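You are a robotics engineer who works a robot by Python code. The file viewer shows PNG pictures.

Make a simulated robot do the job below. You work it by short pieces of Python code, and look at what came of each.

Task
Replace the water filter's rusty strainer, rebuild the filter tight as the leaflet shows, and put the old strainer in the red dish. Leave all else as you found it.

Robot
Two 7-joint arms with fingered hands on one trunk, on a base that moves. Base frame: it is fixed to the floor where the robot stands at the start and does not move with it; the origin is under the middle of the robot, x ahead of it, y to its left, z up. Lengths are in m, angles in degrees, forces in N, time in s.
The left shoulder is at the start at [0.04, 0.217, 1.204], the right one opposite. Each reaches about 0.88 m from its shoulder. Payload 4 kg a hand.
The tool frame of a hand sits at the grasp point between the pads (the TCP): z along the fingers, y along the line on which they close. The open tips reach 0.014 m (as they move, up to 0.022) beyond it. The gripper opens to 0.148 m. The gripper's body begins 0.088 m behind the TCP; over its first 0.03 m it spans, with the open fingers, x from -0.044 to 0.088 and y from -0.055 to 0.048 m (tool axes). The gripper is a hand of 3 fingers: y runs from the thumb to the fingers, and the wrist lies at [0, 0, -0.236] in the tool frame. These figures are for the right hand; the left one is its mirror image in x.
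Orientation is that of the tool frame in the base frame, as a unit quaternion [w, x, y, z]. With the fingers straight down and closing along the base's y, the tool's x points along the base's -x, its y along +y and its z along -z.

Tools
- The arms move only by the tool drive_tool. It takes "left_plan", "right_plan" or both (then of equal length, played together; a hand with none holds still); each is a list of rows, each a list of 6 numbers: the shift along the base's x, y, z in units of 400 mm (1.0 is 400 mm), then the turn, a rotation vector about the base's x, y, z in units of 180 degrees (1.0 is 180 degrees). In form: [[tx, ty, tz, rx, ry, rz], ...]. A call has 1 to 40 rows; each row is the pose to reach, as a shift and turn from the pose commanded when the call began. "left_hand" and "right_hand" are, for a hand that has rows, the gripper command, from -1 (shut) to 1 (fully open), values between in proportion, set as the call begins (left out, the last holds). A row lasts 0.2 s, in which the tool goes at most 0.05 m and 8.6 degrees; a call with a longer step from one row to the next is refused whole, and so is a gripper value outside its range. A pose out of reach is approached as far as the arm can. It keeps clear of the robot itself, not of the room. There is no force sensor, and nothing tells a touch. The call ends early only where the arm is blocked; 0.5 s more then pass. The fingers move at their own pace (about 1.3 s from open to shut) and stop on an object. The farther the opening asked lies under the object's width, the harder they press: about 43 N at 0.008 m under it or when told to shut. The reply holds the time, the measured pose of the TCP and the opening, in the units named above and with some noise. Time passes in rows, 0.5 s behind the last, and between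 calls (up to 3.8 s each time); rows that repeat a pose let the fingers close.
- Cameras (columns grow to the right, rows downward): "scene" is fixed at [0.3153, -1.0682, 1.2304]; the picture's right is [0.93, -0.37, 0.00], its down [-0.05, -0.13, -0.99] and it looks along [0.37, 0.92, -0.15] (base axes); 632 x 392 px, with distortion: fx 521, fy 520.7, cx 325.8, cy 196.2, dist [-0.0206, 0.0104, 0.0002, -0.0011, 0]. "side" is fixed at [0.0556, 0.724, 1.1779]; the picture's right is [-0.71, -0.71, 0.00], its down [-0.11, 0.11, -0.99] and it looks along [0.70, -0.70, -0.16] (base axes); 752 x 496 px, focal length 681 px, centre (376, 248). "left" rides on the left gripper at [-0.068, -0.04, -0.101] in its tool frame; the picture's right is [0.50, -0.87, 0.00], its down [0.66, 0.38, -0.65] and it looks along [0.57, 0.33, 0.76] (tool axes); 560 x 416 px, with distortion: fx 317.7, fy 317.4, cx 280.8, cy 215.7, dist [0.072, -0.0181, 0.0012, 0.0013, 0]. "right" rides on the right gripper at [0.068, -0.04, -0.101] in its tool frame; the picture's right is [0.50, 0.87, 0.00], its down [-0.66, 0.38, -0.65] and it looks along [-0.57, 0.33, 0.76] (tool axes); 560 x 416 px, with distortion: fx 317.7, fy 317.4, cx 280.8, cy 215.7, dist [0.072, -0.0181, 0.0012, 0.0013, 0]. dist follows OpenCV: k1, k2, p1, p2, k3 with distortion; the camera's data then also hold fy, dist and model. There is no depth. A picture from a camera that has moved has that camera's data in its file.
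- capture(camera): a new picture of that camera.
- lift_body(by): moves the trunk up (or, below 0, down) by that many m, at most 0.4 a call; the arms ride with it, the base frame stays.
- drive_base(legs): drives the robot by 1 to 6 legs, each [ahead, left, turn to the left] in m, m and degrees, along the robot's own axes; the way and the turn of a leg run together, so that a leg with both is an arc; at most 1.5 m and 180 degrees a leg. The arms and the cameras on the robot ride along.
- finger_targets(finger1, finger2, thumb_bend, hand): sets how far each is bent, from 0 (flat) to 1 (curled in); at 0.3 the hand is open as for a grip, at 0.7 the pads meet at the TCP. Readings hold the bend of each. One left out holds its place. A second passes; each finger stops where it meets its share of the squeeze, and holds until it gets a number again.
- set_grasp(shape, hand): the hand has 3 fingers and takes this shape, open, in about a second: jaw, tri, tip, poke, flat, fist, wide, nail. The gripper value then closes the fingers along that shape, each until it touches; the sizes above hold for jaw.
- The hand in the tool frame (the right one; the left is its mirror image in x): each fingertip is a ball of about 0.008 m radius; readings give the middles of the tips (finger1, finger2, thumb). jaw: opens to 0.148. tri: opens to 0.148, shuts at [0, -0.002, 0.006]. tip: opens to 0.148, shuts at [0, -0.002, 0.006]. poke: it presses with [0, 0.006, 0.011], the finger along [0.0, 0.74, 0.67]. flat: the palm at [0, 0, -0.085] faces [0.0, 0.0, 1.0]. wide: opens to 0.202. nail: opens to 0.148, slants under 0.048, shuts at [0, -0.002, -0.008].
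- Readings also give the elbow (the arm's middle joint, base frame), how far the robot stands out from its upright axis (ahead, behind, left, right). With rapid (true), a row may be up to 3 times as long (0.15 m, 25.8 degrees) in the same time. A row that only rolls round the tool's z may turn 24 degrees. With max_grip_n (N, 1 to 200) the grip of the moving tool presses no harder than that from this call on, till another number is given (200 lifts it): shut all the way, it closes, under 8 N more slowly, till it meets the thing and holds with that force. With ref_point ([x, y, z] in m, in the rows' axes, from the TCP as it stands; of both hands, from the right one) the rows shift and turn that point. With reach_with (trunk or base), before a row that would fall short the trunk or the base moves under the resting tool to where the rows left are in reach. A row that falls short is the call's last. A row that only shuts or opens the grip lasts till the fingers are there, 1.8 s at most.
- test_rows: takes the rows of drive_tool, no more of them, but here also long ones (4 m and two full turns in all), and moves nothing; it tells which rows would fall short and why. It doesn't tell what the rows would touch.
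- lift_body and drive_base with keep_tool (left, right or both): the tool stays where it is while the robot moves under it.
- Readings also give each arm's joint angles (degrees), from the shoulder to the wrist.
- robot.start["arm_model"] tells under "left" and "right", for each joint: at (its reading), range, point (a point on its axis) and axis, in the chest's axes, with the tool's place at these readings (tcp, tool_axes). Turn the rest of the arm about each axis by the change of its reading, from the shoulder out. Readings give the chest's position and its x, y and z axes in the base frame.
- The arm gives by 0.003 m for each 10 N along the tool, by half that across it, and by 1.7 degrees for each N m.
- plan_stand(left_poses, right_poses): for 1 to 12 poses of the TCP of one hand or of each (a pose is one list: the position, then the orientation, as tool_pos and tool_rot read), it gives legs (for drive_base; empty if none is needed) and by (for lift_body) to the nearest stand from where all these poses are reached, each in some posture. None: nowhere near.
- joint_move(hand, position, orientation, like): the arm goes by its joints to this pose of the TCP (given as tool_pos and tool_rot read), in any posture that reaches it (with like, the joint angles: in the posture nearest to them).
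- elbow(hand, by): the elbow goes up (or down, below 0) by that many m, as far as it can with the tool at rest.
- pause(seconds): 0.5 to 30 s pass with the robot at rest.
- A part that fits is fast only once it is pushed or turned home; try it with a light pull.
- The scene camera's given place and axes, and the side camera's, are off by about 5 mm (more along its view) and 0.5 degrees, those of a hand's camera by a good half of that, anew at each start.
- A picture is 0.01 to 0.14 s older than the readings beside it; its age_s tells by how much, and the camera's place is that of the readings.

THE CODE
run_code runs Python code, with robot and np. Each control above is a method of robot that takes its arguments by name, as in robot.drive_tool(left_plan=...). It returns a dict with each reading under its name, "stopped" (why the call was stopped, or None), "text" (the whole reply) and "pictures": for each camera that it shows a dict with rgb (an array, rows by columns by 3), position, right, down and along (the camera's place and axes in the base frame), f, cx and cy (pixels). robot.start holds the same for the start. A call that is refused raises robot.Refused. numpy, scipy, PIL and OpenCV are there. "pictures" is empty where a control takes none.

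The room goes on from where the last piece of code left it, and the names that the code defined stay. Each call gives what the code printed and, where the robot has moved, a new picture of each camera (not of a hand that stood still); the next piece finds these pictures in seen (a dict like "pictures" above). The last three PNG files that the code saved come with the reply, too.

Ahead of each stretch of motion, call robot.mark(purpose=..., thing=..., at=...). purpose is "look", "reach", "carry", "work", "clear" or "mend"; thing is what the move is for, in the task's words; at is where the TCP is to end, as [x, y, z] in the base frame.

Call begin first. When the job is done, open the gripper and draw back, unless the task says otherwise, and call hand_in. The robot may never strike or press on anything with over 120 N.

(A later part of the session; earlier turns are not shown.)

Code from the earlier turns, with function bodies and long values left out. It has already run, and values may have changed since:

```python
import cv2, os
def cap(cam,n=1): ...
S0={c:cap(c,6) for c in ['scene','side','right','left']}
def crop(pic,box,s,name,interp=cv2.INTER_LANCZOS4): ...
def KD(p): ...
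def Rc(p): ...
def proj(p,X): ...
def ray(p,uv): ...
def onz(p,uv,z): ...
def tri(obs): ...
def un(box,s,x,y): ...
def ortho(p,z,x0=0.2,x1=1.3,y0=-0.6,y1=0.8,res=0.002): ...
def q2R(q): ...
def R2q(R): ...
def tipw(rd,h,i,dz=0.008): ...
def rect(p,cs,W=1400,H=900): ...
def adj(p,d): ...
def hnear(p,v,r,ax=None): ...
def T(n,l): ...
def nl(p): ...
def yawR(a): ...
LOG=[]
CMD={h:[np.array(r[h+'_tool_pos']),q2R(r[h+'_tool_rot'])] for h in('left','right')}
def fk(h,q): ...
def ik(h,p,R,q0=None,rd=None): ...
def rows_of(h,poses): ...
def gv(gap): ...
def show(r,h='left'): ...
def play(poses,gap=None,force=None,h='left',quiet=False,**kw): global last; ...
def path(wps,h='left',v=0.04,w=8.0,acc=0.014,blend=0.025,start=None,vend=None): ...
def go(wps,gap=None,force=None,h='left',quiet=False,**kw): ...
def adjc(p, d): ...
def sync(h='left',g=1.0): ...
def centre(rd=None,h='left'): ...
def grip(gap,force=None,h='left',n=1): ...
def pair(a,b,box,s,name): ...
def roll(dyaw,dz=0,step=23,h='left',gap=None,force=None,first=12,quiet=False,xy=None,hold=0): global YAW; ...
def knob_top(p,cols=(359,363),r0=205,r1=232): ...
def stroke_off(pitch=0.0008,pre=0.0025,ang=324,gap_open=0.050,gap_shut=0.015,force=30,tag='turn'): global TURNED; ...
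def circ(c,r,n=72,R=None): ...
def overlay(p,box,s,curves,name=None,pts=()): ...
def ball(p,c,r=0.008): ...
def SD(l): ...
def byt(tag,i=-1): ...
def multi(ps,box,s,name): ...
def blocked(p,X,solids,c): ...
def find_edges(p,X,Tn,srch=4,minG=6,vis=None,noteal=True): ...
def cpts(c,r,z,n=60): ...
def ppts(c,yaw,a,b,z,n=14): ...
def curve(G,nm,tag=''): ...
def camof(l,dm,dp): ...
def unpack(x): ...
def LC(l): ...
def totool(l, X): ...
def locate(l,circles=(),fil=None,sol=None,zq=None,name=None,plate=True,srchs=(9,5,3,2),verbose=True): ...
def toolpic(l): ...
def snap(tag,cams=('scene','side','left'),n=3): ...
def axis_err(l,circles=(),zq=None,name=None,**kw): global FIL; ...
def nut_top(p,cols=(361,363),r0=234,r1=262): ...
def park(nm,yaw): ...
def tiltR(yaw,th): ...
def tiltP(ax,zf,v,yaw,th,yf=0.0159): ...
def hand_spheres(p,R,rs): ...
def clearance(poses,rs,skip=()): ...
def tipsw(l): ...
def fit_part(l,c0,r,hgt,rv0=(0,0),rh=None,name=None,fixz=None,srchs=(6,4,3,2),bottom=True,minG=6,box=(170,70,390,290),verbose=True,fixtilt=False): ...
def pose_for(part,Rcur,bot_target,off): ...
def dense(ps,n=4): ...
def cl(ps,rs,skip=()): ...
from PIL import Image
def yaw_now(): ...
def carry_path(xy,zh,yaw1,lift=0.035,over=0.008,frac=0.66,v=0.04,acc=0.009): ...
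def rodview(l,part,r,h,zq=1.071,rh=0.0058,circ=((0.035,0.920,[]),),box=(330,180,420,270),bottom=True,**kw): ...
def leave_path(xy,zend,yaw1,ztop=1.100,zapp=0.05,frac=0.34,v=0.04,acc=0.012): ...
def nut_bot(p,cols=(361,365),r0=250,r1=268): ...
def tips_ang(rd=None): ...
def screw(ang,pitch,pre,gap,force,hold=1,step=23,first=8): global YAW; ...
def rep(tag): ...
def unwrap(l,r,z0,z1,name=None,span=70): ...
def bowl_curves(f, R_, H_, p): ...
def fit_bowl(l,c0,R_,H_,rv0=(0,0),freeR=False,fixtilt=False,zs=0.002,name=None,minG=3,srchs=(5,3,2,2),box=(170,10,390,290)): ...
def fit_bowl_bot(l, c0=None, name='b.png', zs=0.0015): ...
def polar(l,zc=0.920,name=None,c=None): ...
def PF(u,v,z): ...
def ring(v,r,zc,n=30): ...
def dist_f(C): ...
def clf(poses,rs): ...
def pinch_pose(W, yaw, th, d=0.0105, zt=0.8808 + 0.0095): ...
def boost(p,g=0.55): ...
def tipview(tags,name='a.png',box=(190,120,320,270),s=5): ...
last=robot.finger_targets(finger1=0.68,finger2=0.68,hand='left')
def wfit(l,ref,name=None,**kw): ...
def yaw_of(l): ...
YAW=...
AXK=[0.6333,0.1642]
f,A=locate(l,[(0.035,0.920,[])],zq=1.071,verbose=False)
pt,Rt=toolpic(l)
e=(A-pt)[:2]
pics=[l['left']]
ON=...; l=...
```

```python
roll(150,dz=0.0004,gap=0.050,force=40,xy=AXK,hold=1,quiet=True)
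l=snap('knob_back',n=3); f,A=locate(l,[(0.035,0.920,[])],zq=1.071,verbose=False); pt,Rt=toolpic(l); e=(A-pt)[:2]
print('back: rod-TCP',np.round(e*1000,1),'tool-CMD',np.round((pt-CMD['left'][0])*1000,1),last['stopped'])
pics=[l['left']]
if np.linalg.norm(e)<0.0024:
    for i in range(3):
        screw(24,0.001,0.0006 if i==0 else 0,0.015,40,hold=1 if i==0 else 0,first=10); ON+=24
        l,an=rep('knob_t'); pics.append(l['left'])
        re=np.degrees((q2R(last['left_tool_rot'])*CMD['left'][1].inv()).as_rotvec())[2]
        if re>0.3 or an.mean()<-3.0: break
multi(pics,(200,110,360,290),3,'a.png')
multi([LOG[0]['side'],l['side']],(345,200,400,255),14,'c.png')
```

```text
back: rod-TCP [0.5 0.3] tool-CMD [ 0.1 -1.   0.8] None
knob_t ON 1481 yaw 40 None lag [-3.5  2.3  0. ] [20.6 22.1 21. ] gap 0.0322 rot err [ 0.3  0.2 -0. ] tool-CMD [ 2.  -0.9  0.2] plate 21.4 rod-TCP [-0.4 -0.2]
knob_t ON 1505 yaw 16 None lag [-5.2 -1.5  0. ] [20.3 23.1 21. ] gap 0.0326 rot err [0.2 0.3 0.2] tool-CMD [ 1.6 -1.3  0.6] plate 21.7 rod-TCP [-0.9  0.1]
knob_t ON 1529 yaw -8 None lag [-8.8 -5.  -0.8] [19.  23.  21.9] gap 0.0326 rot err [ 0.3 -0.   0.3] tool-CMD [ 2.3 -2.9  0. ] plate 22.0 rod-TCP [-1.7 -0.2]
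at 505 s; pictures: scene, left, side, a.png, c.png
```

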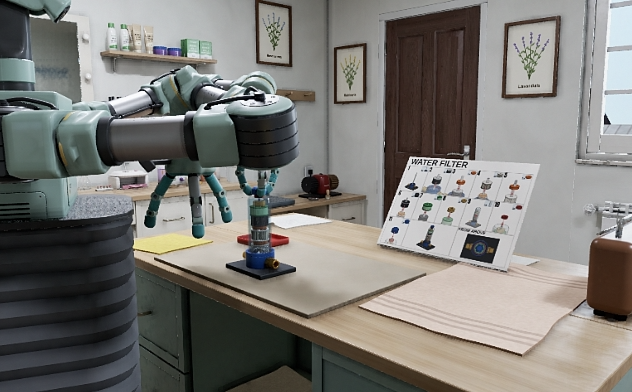

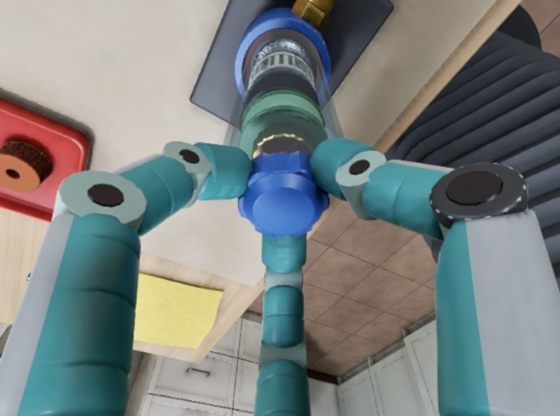

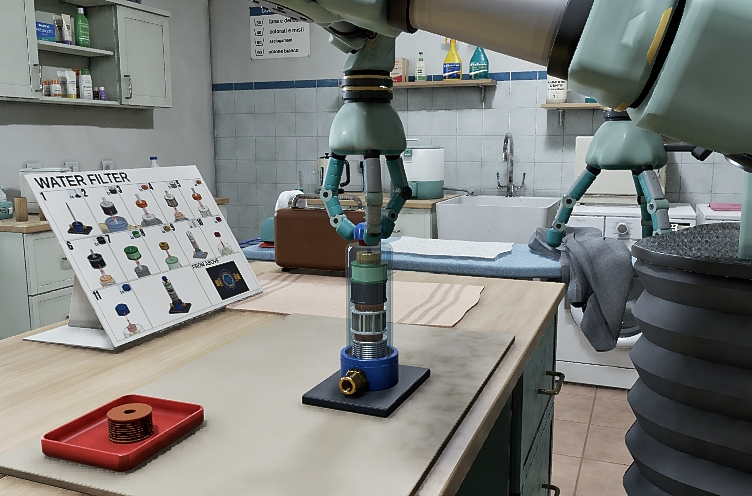

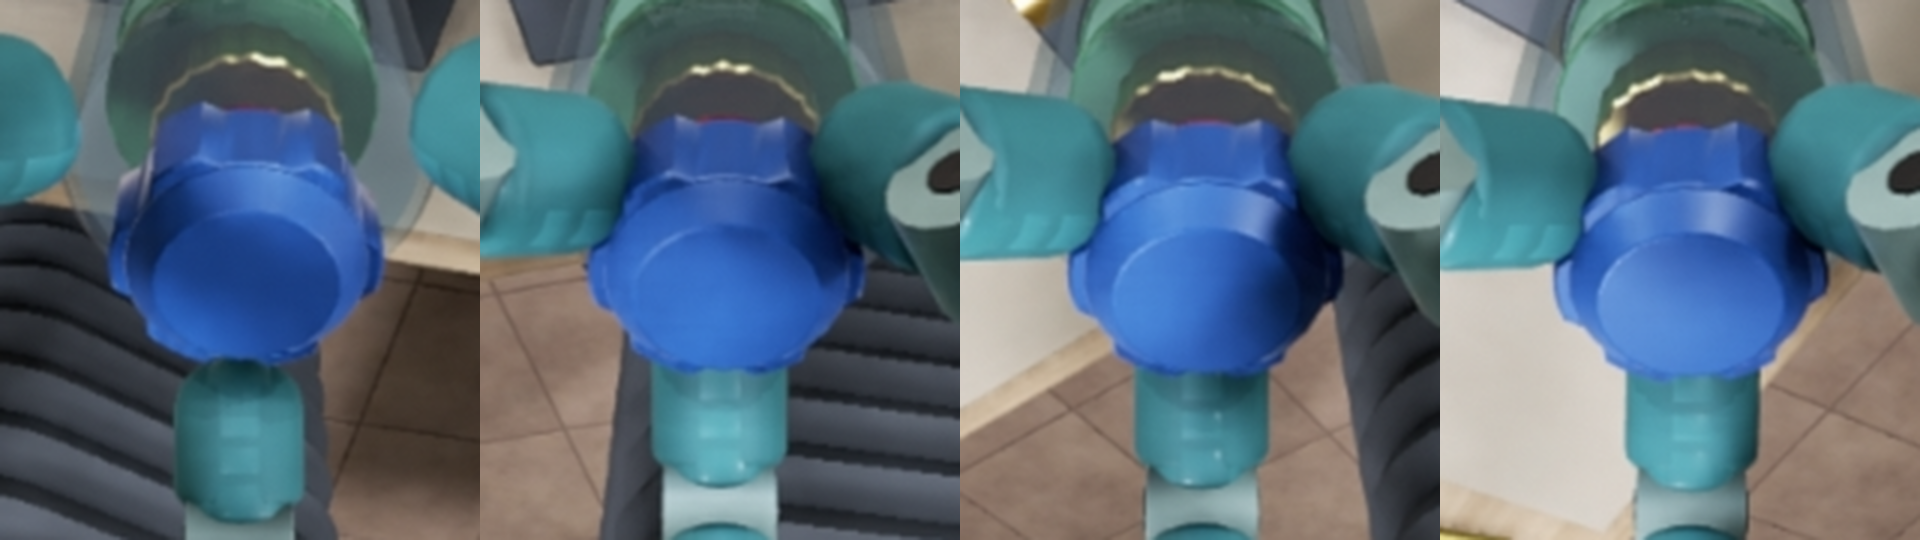

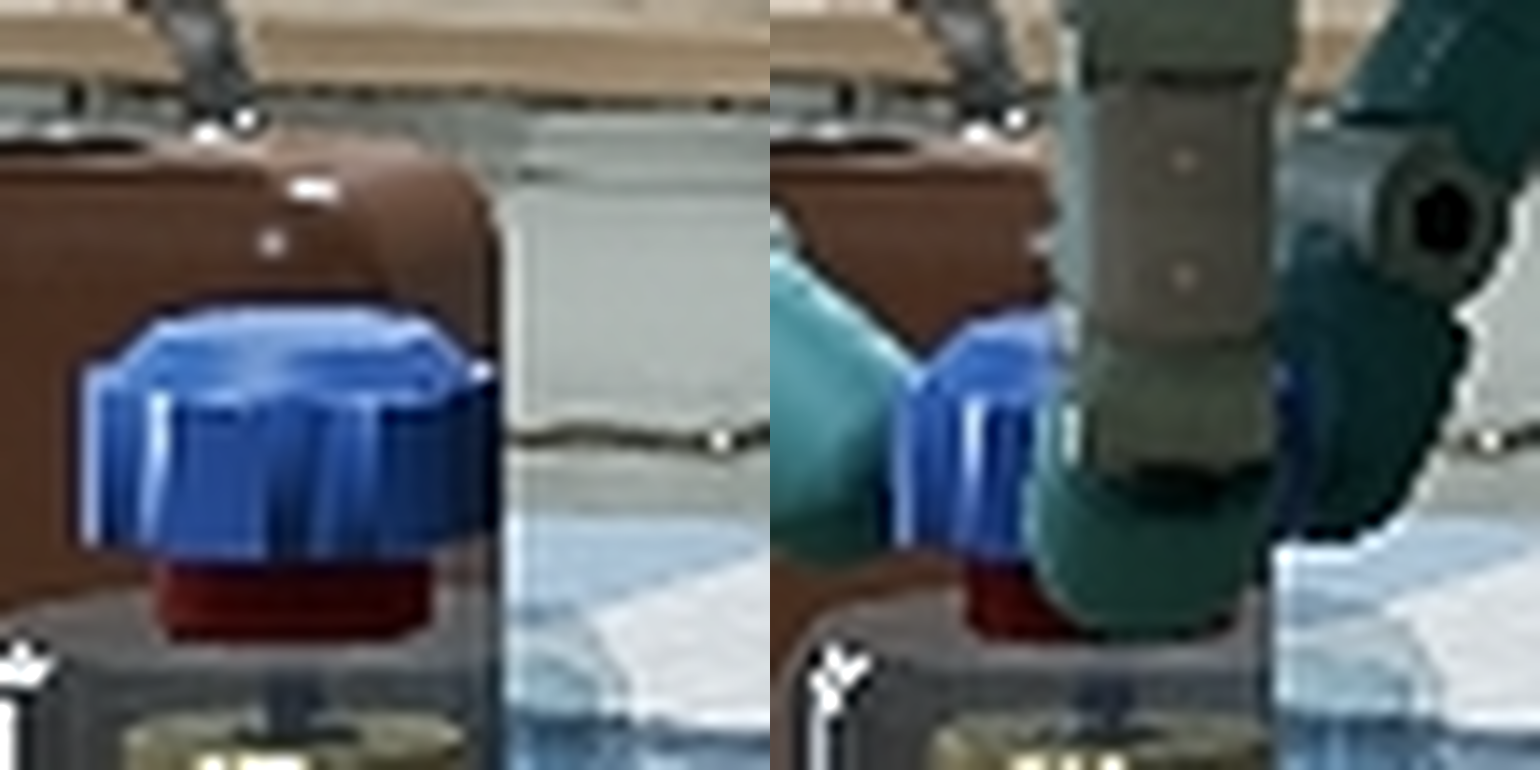

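```python
pics=[l['left']]
for i in range(2):
    screw(14,0.001,0.0003,0.015,40,hold=0,first=7); ON+=14
    l,an=rep('knob_t'); pics.append(l['left'])
    re=np.degrees((q2R(last['left_tool_rot'])*CMD['left'][1].inv()).as_rotvec())[2]
    print('   tipz',np.round(np.array(last['left_fingertips'])[:,2]*1000,1))
    if re>0.65 or an.min()<-12: break
multi(pics,(200,110,360,290),4,'a.png')
multi([LOG[0]['side'],l['side']],(325,200,420,425),6,'c.png')
```

```text
knob_t ON 1543 yaw -22 None lag [-4.6 -5.  -0.5] [19.9 23.  22. ] gap 0.0326 rot err [0.2 0.2 0.6] tool-CMD [ 3.6 -2.5 -0. ] plate 21.8 rod-TCP [-1.3  0.3]
   tipz [3.9 4.6 4.7]
knob_t ON 1557 yaw -36 None lag [-4.6 -5.  -0.5] [19.9 23.  22. ] gap 0.0327 rot err [0.1 0.1 0.8] tool-CMD [ 2.7 -2.6  0.4] plate 21.5 rod-TCP [-1.4  0.5]
   tipz [3.9 4.6 4.7]
at 507 s; pictures: scene, left, side, a.png, c.png
```

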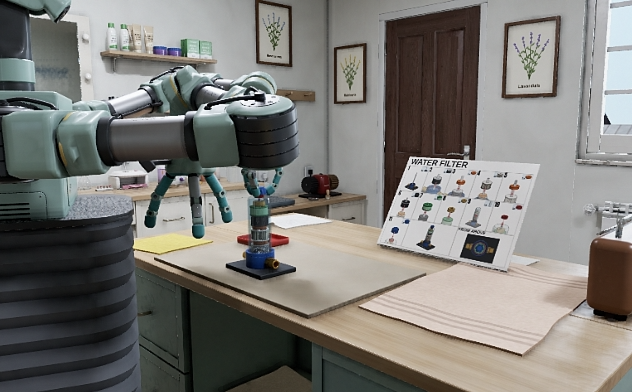

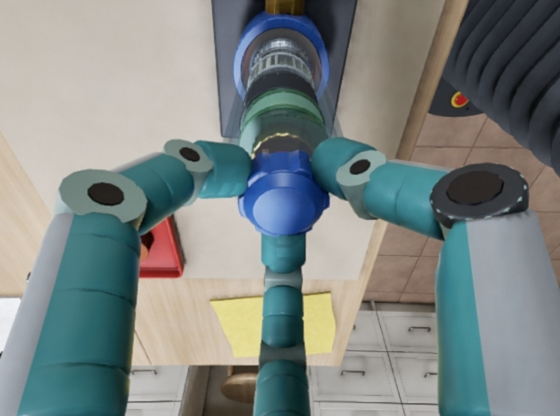

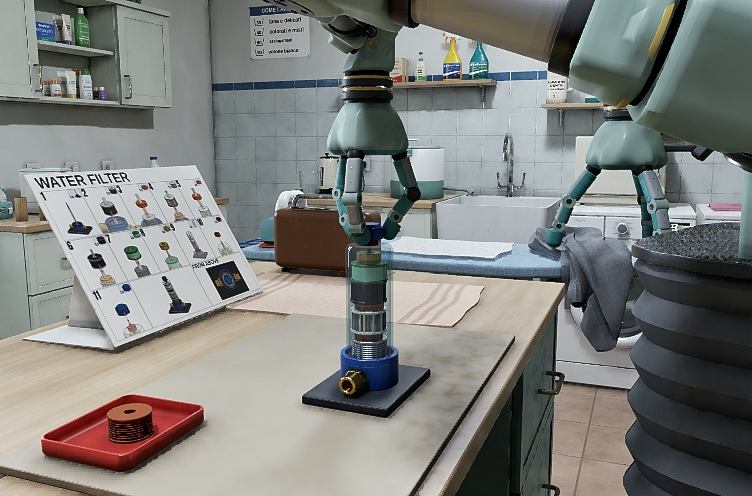

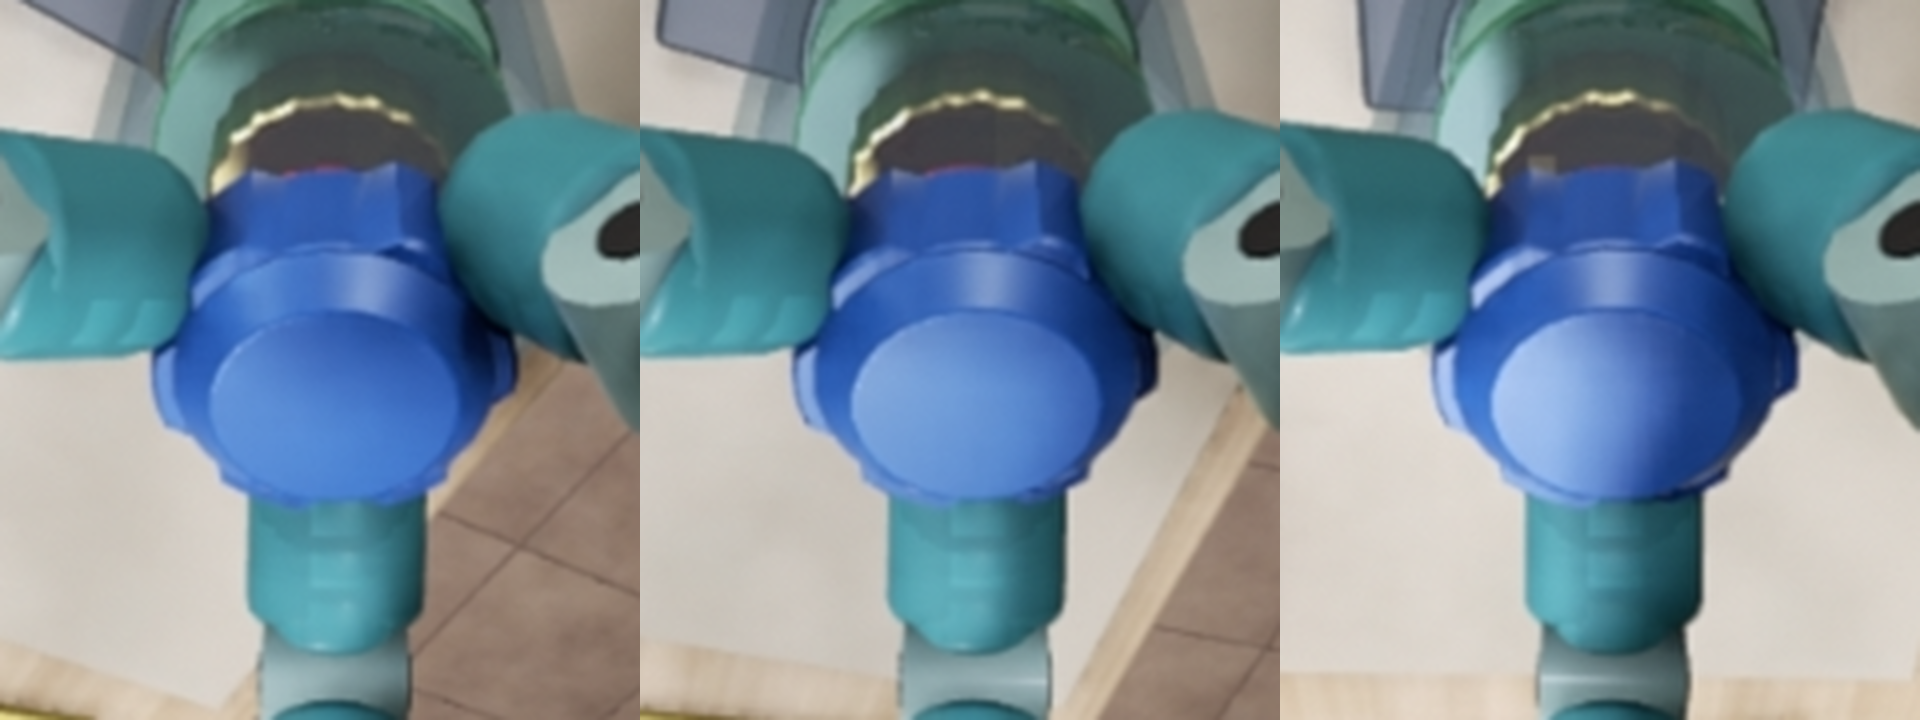

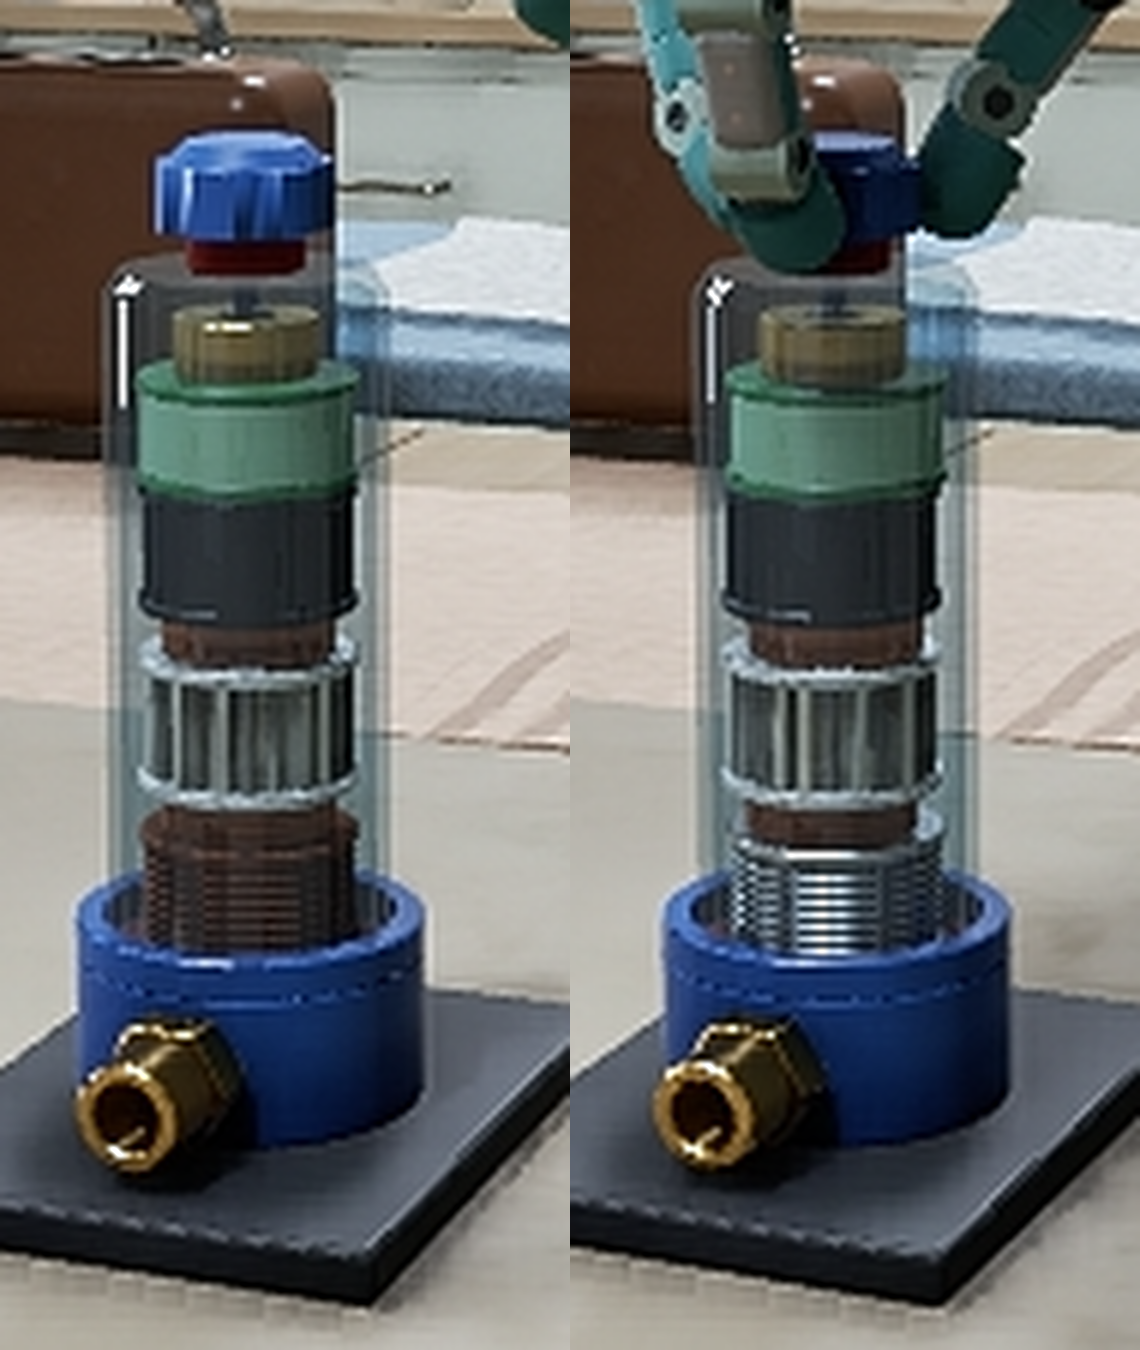

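```python
pics=[l['left']]
screw(12,0.001,0.0002,0.015,40,hold=0,first=6); ON+=12
l,an=rep('knob_t'); pics.append(l['left'])
print('   tipz',np.round(np.array(last['left_fingertips'])[:,2]*1000,1),CMD['left'][0])
multi(pics,(200,110,360,290),4,'a.png')
```

```text
knob_t ON 1569 yaw -48 None lag [-6.  -5.  -0.5] [19.5 23.  22. ] gap 0.0332 rot err [-0.2 -0.1  1.2] tool-CMD [ 1.9 -3.8  0.9] plate 21.2 rod-TCP [-1.4  0.6]
   tipz [4.1 4.6 4.7] [0.6333 0.1642 1.0709]
at 508 s; pictures: scene, left, side, a.png
```

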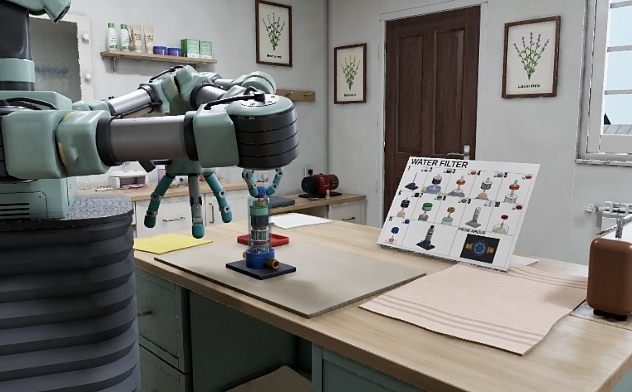

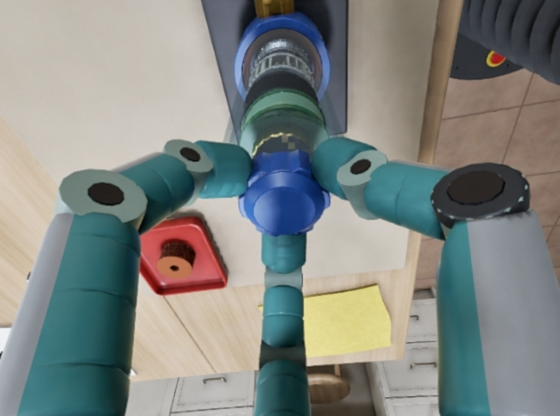

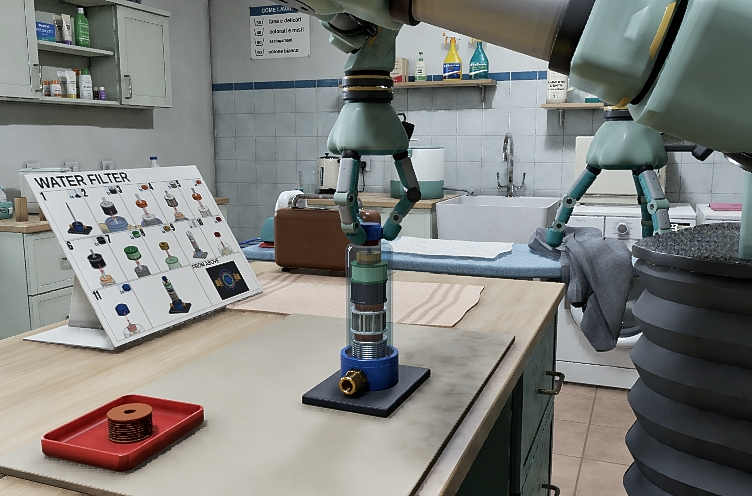

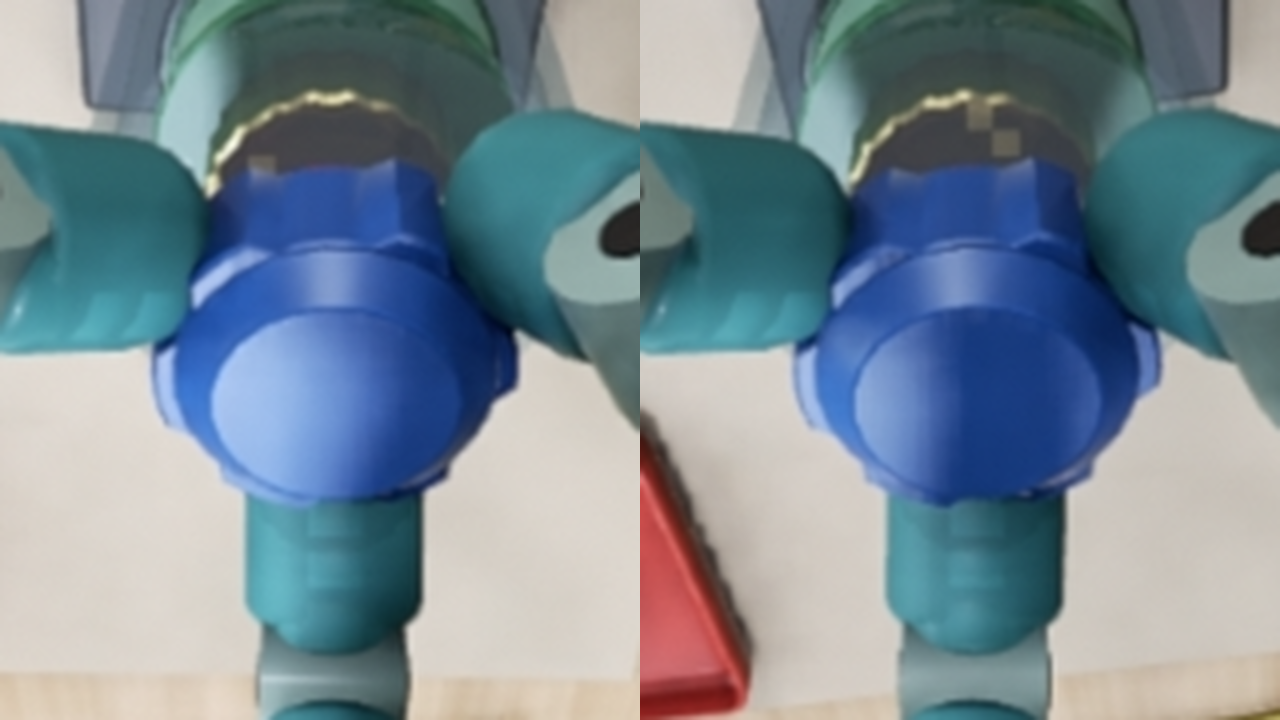

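```python
P0=CMD['left'][0].copy(); Pe=np.array([0.49,0.27,1.15])
ps=[(P0,CMD['left'][1])]+path([(np.r_[P0[:2],1.128],yawR(YAW)),(Pe,yawR(-15))],v=0.04,acc=0.012,vend=0.012,blend=0.025)
for p_,_ in ps: print(np.round(p_,3),end=' ')
t=robot.test_rows(left_plan=rows_of('left',ps))['text']; print(t[:60])
if t.startswith('every'):
    robot.mark(purpose='clear',thing='blue knob',at=[float(x) for x in Pe])
    play(ps,gap=0.148,force=40); YAW=-15
    l=snap('final',n=4)
    multi([LOG[0]['side'],l['side']],(295,205,440,425),6,'c.png')
    print(knob_top(LOG[0]['side']),knob_top(l['side'],cols=(362,366)))
    print(type(S0), list(S0.keys()) if isinstance(S0,dict) else None)
```

```text
[0.633 0.164 1.071] [0.633 0.164 1.079] [0.633 0.164 1.099] [0.627 0.169 1.124] [0.6   0.189 1.133] [0.569 0.212 1.138] [0.538 0.235 1.143] [0.512 0.253 1.147] [0.497 0.265 1.149] [0.49 0.27 1.15] every row is in reach
left fingertips at the last pose, as n
t 512.2 stop None pos [0.4909 0.2685 1.149 ] err mm [ 0.9 -1.5 -1. ] rot err [ 0.2  0.1 -0.1] gap 0.1463 bend [0.3, 0.3, 0.3]
  q [131.3, 56.3, -104.9, 122.5, -100.2, 117.1, -79.5] tips [[-0.0709, 0.0418, 0.006], [0.0716, 0.0411, 0.0058], [-0.0006, -0.0822, 0.007]]
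221.40217391304347 221.33333333333334
<class 'dict'> ['scene', 'side', 'right', 'left']
at 512 s; pictures: scene, left, side, c.png
```

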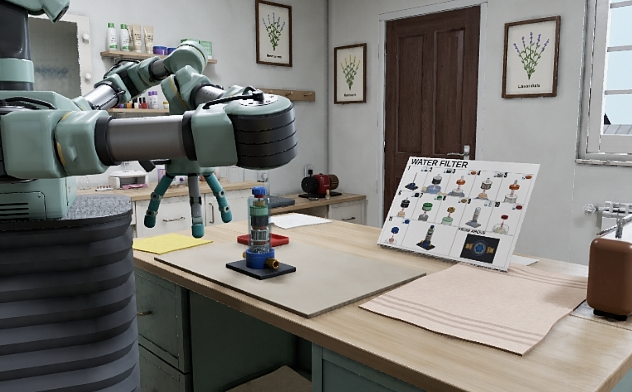

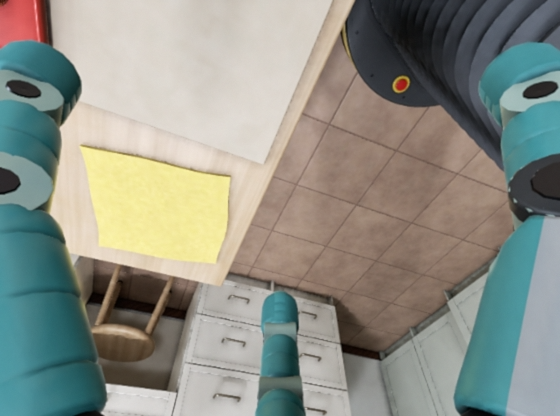

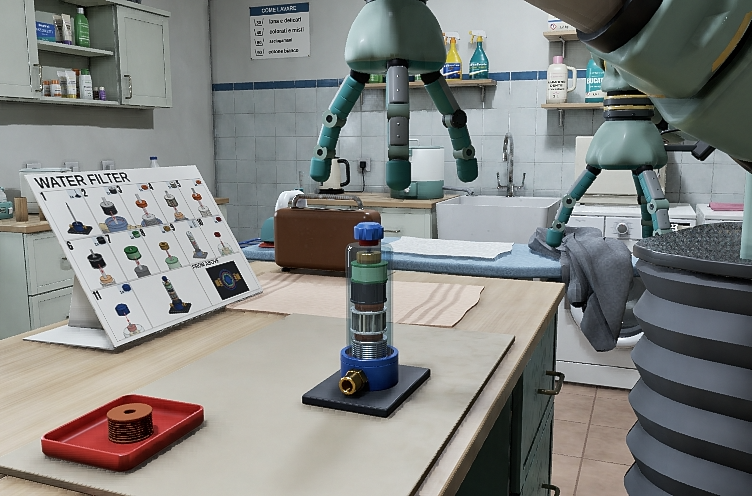

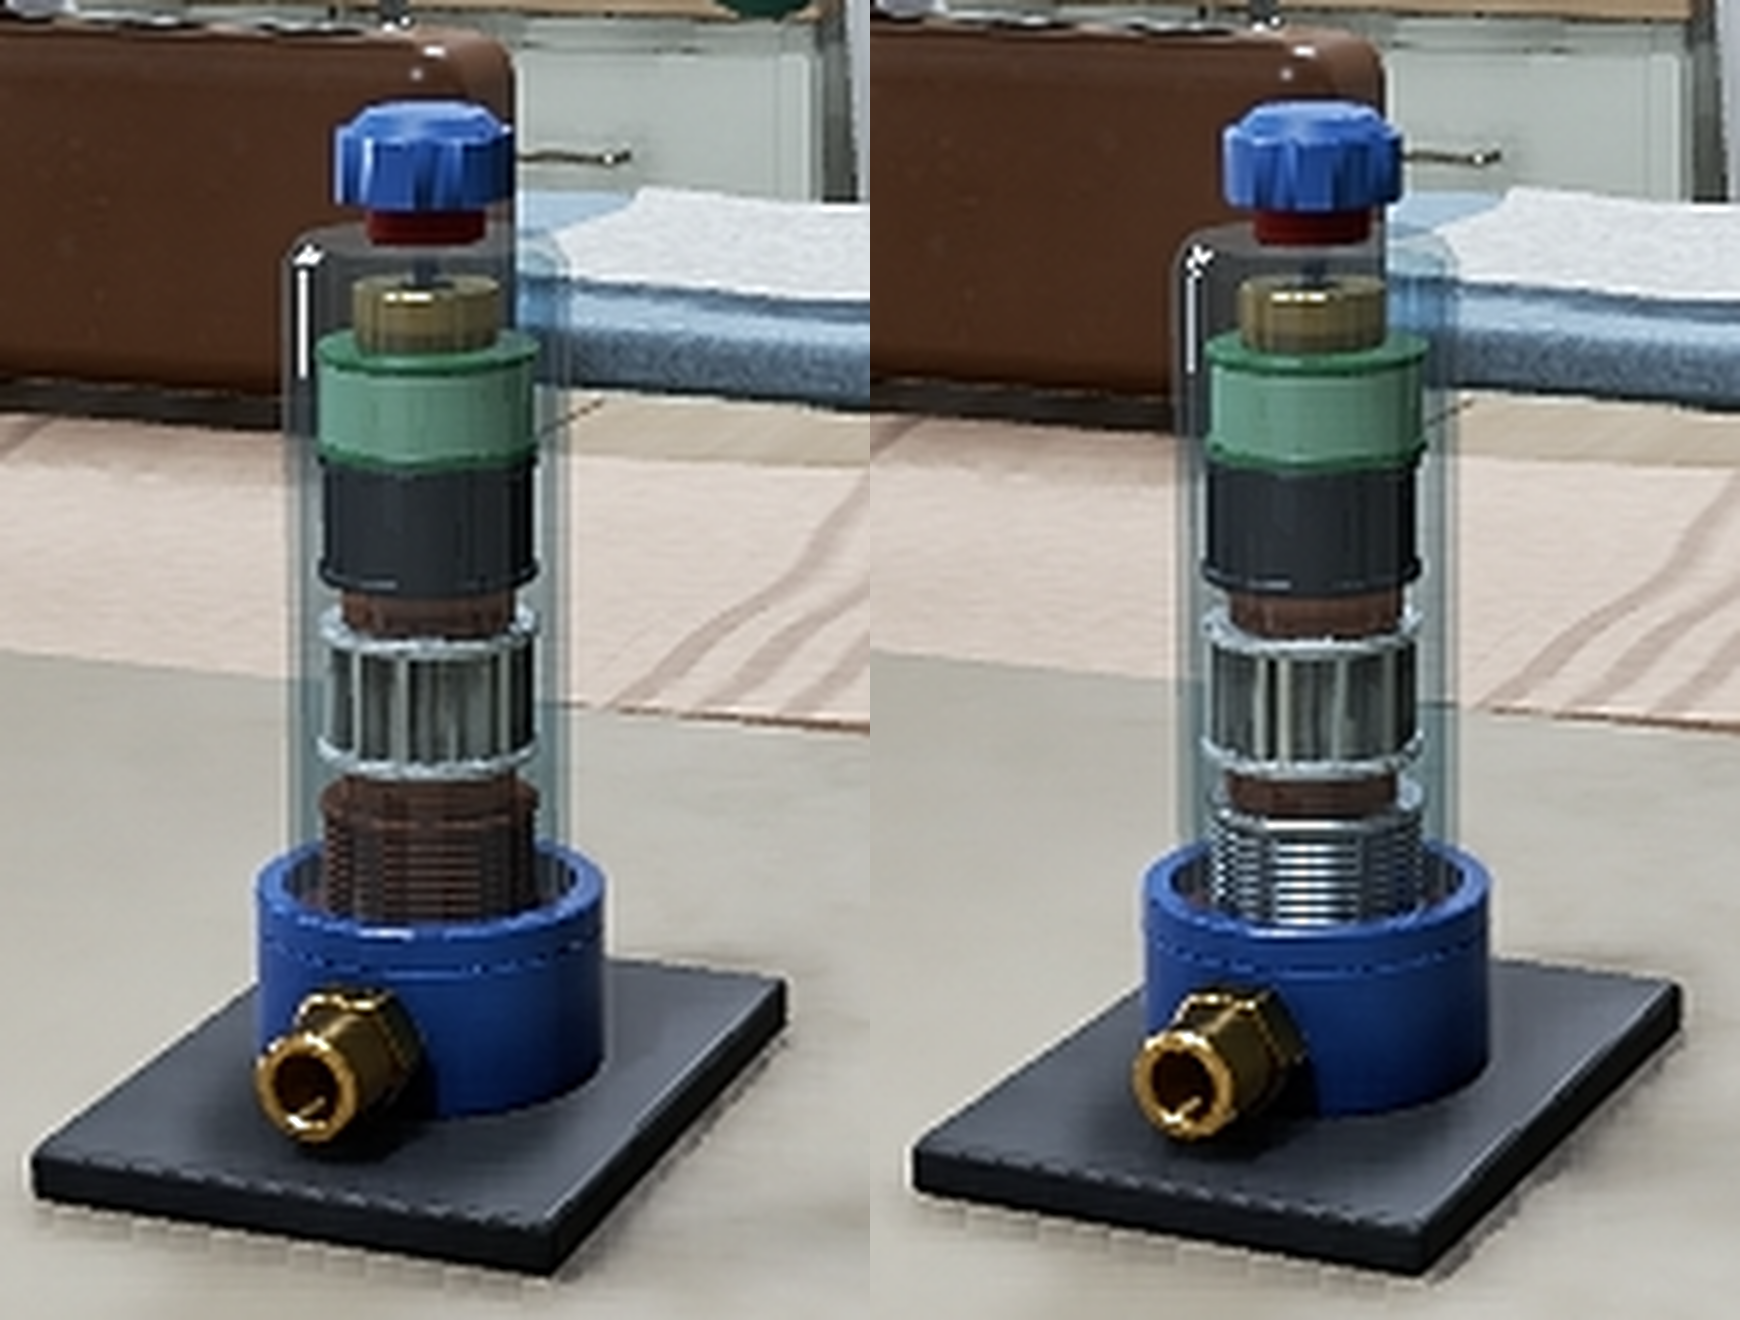

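```python
def blendcmp(a,b,name,box,s):
    x0,y0,x1,y1=box; A=a['rgb'][y0:y1,x0:x1]; B=b['rgb'][y0:y1,x0:x1]
    d=np.clip(np.abs(A.astype(int)-B.astype(int)).max(2)*3,0,255).astype(np.uint8); D=np.dstack([d]*3)
    Image.fromarray(cv2.resize(np.vstack([A,B,D]),None,fx=s,fy=s,interpolation=cv2.INTER_LANCZOS4)).save(name)
blendcmp(S0['side'],l['side'],'a.png',(0,160,640,496),1.5)
blendcmp(S0['scene'],l['scene'],'b.png',(110,150,632,392),1.8)
crop(l['side'],(30,380,220,480),7,'c.png')
```

```text
at 512 s; pictures: a.png, b.png, c.png
```

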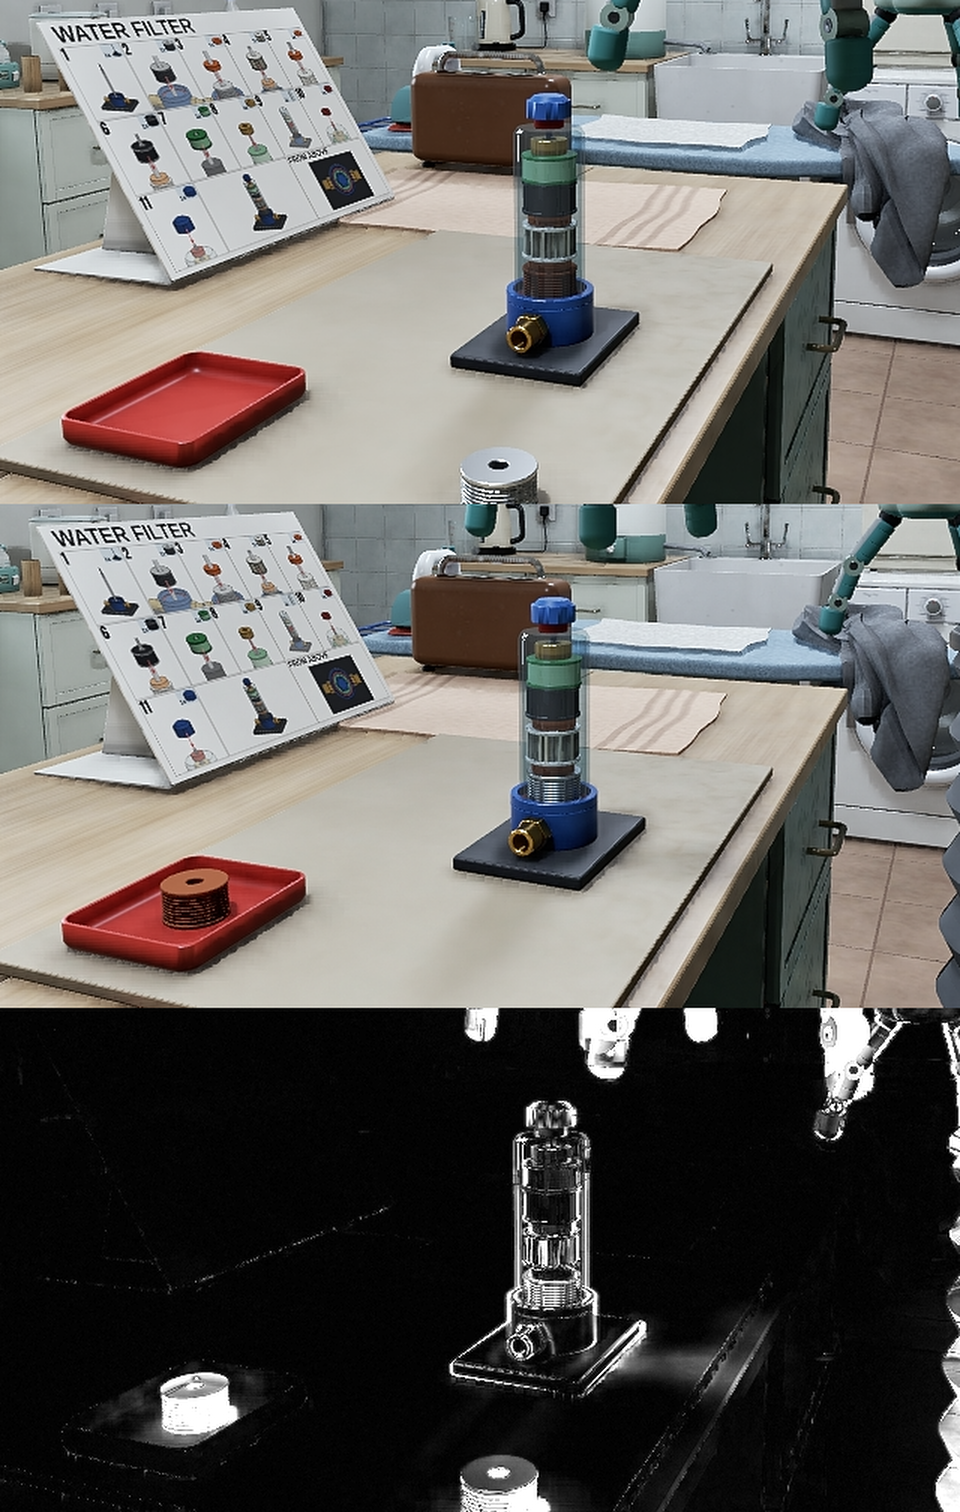

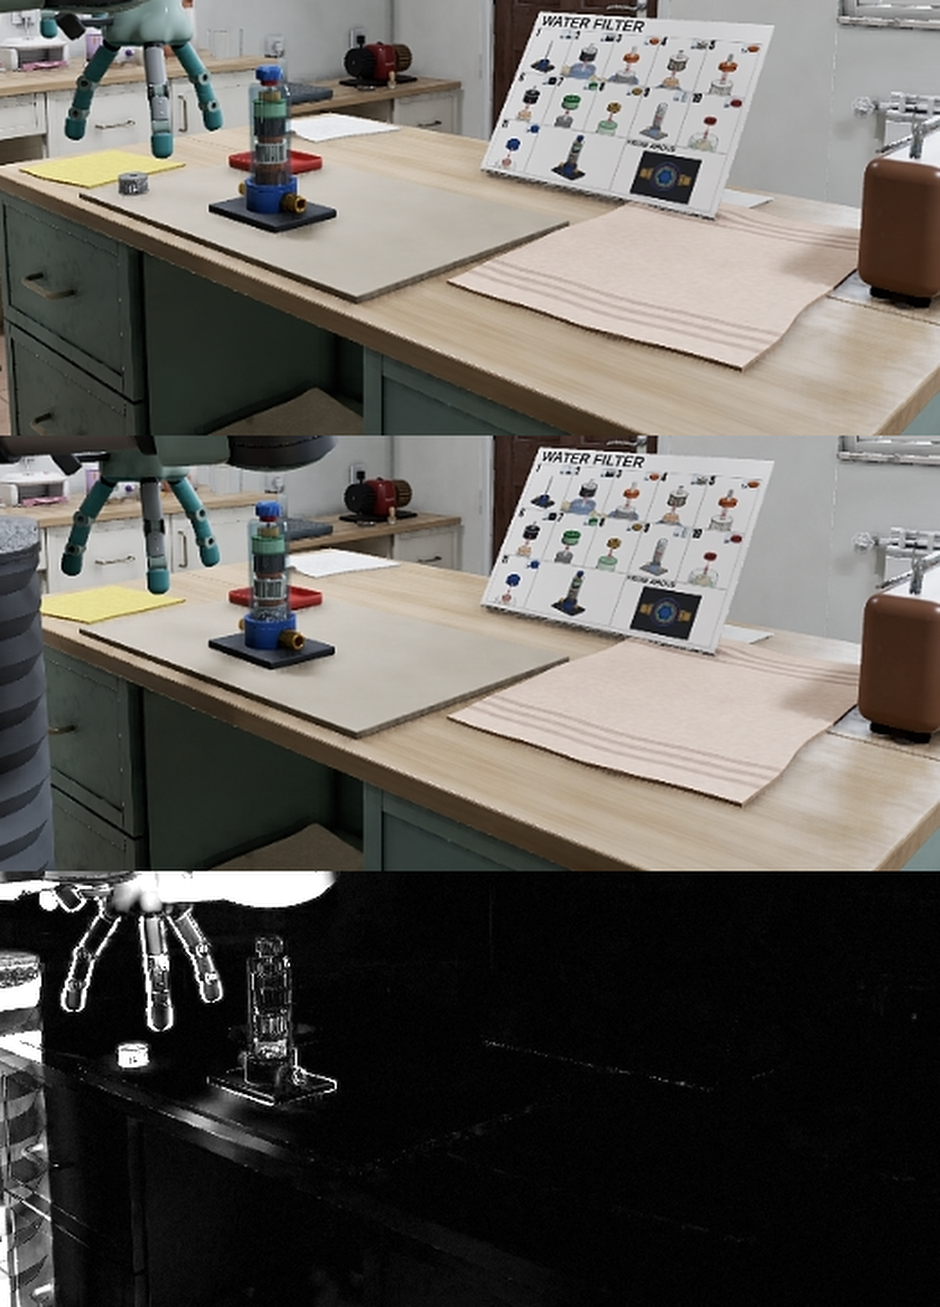

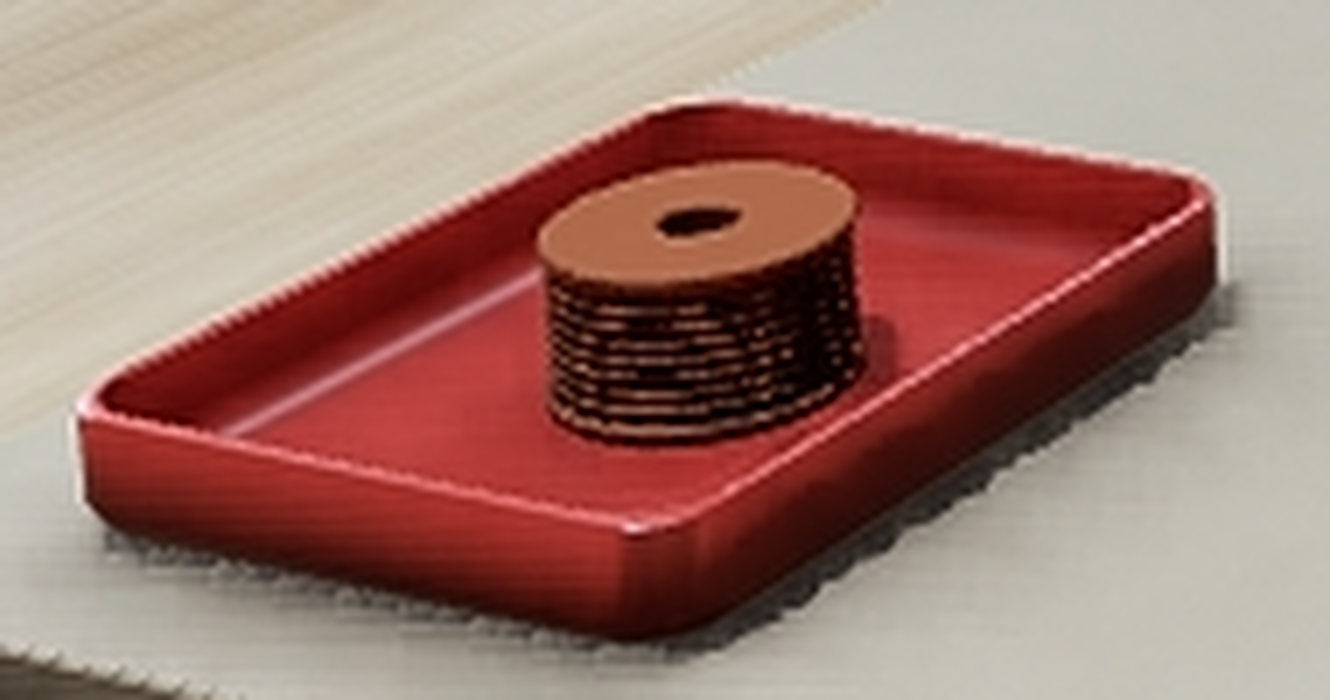

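Request:
hand_in()

```text
Handed in.
```

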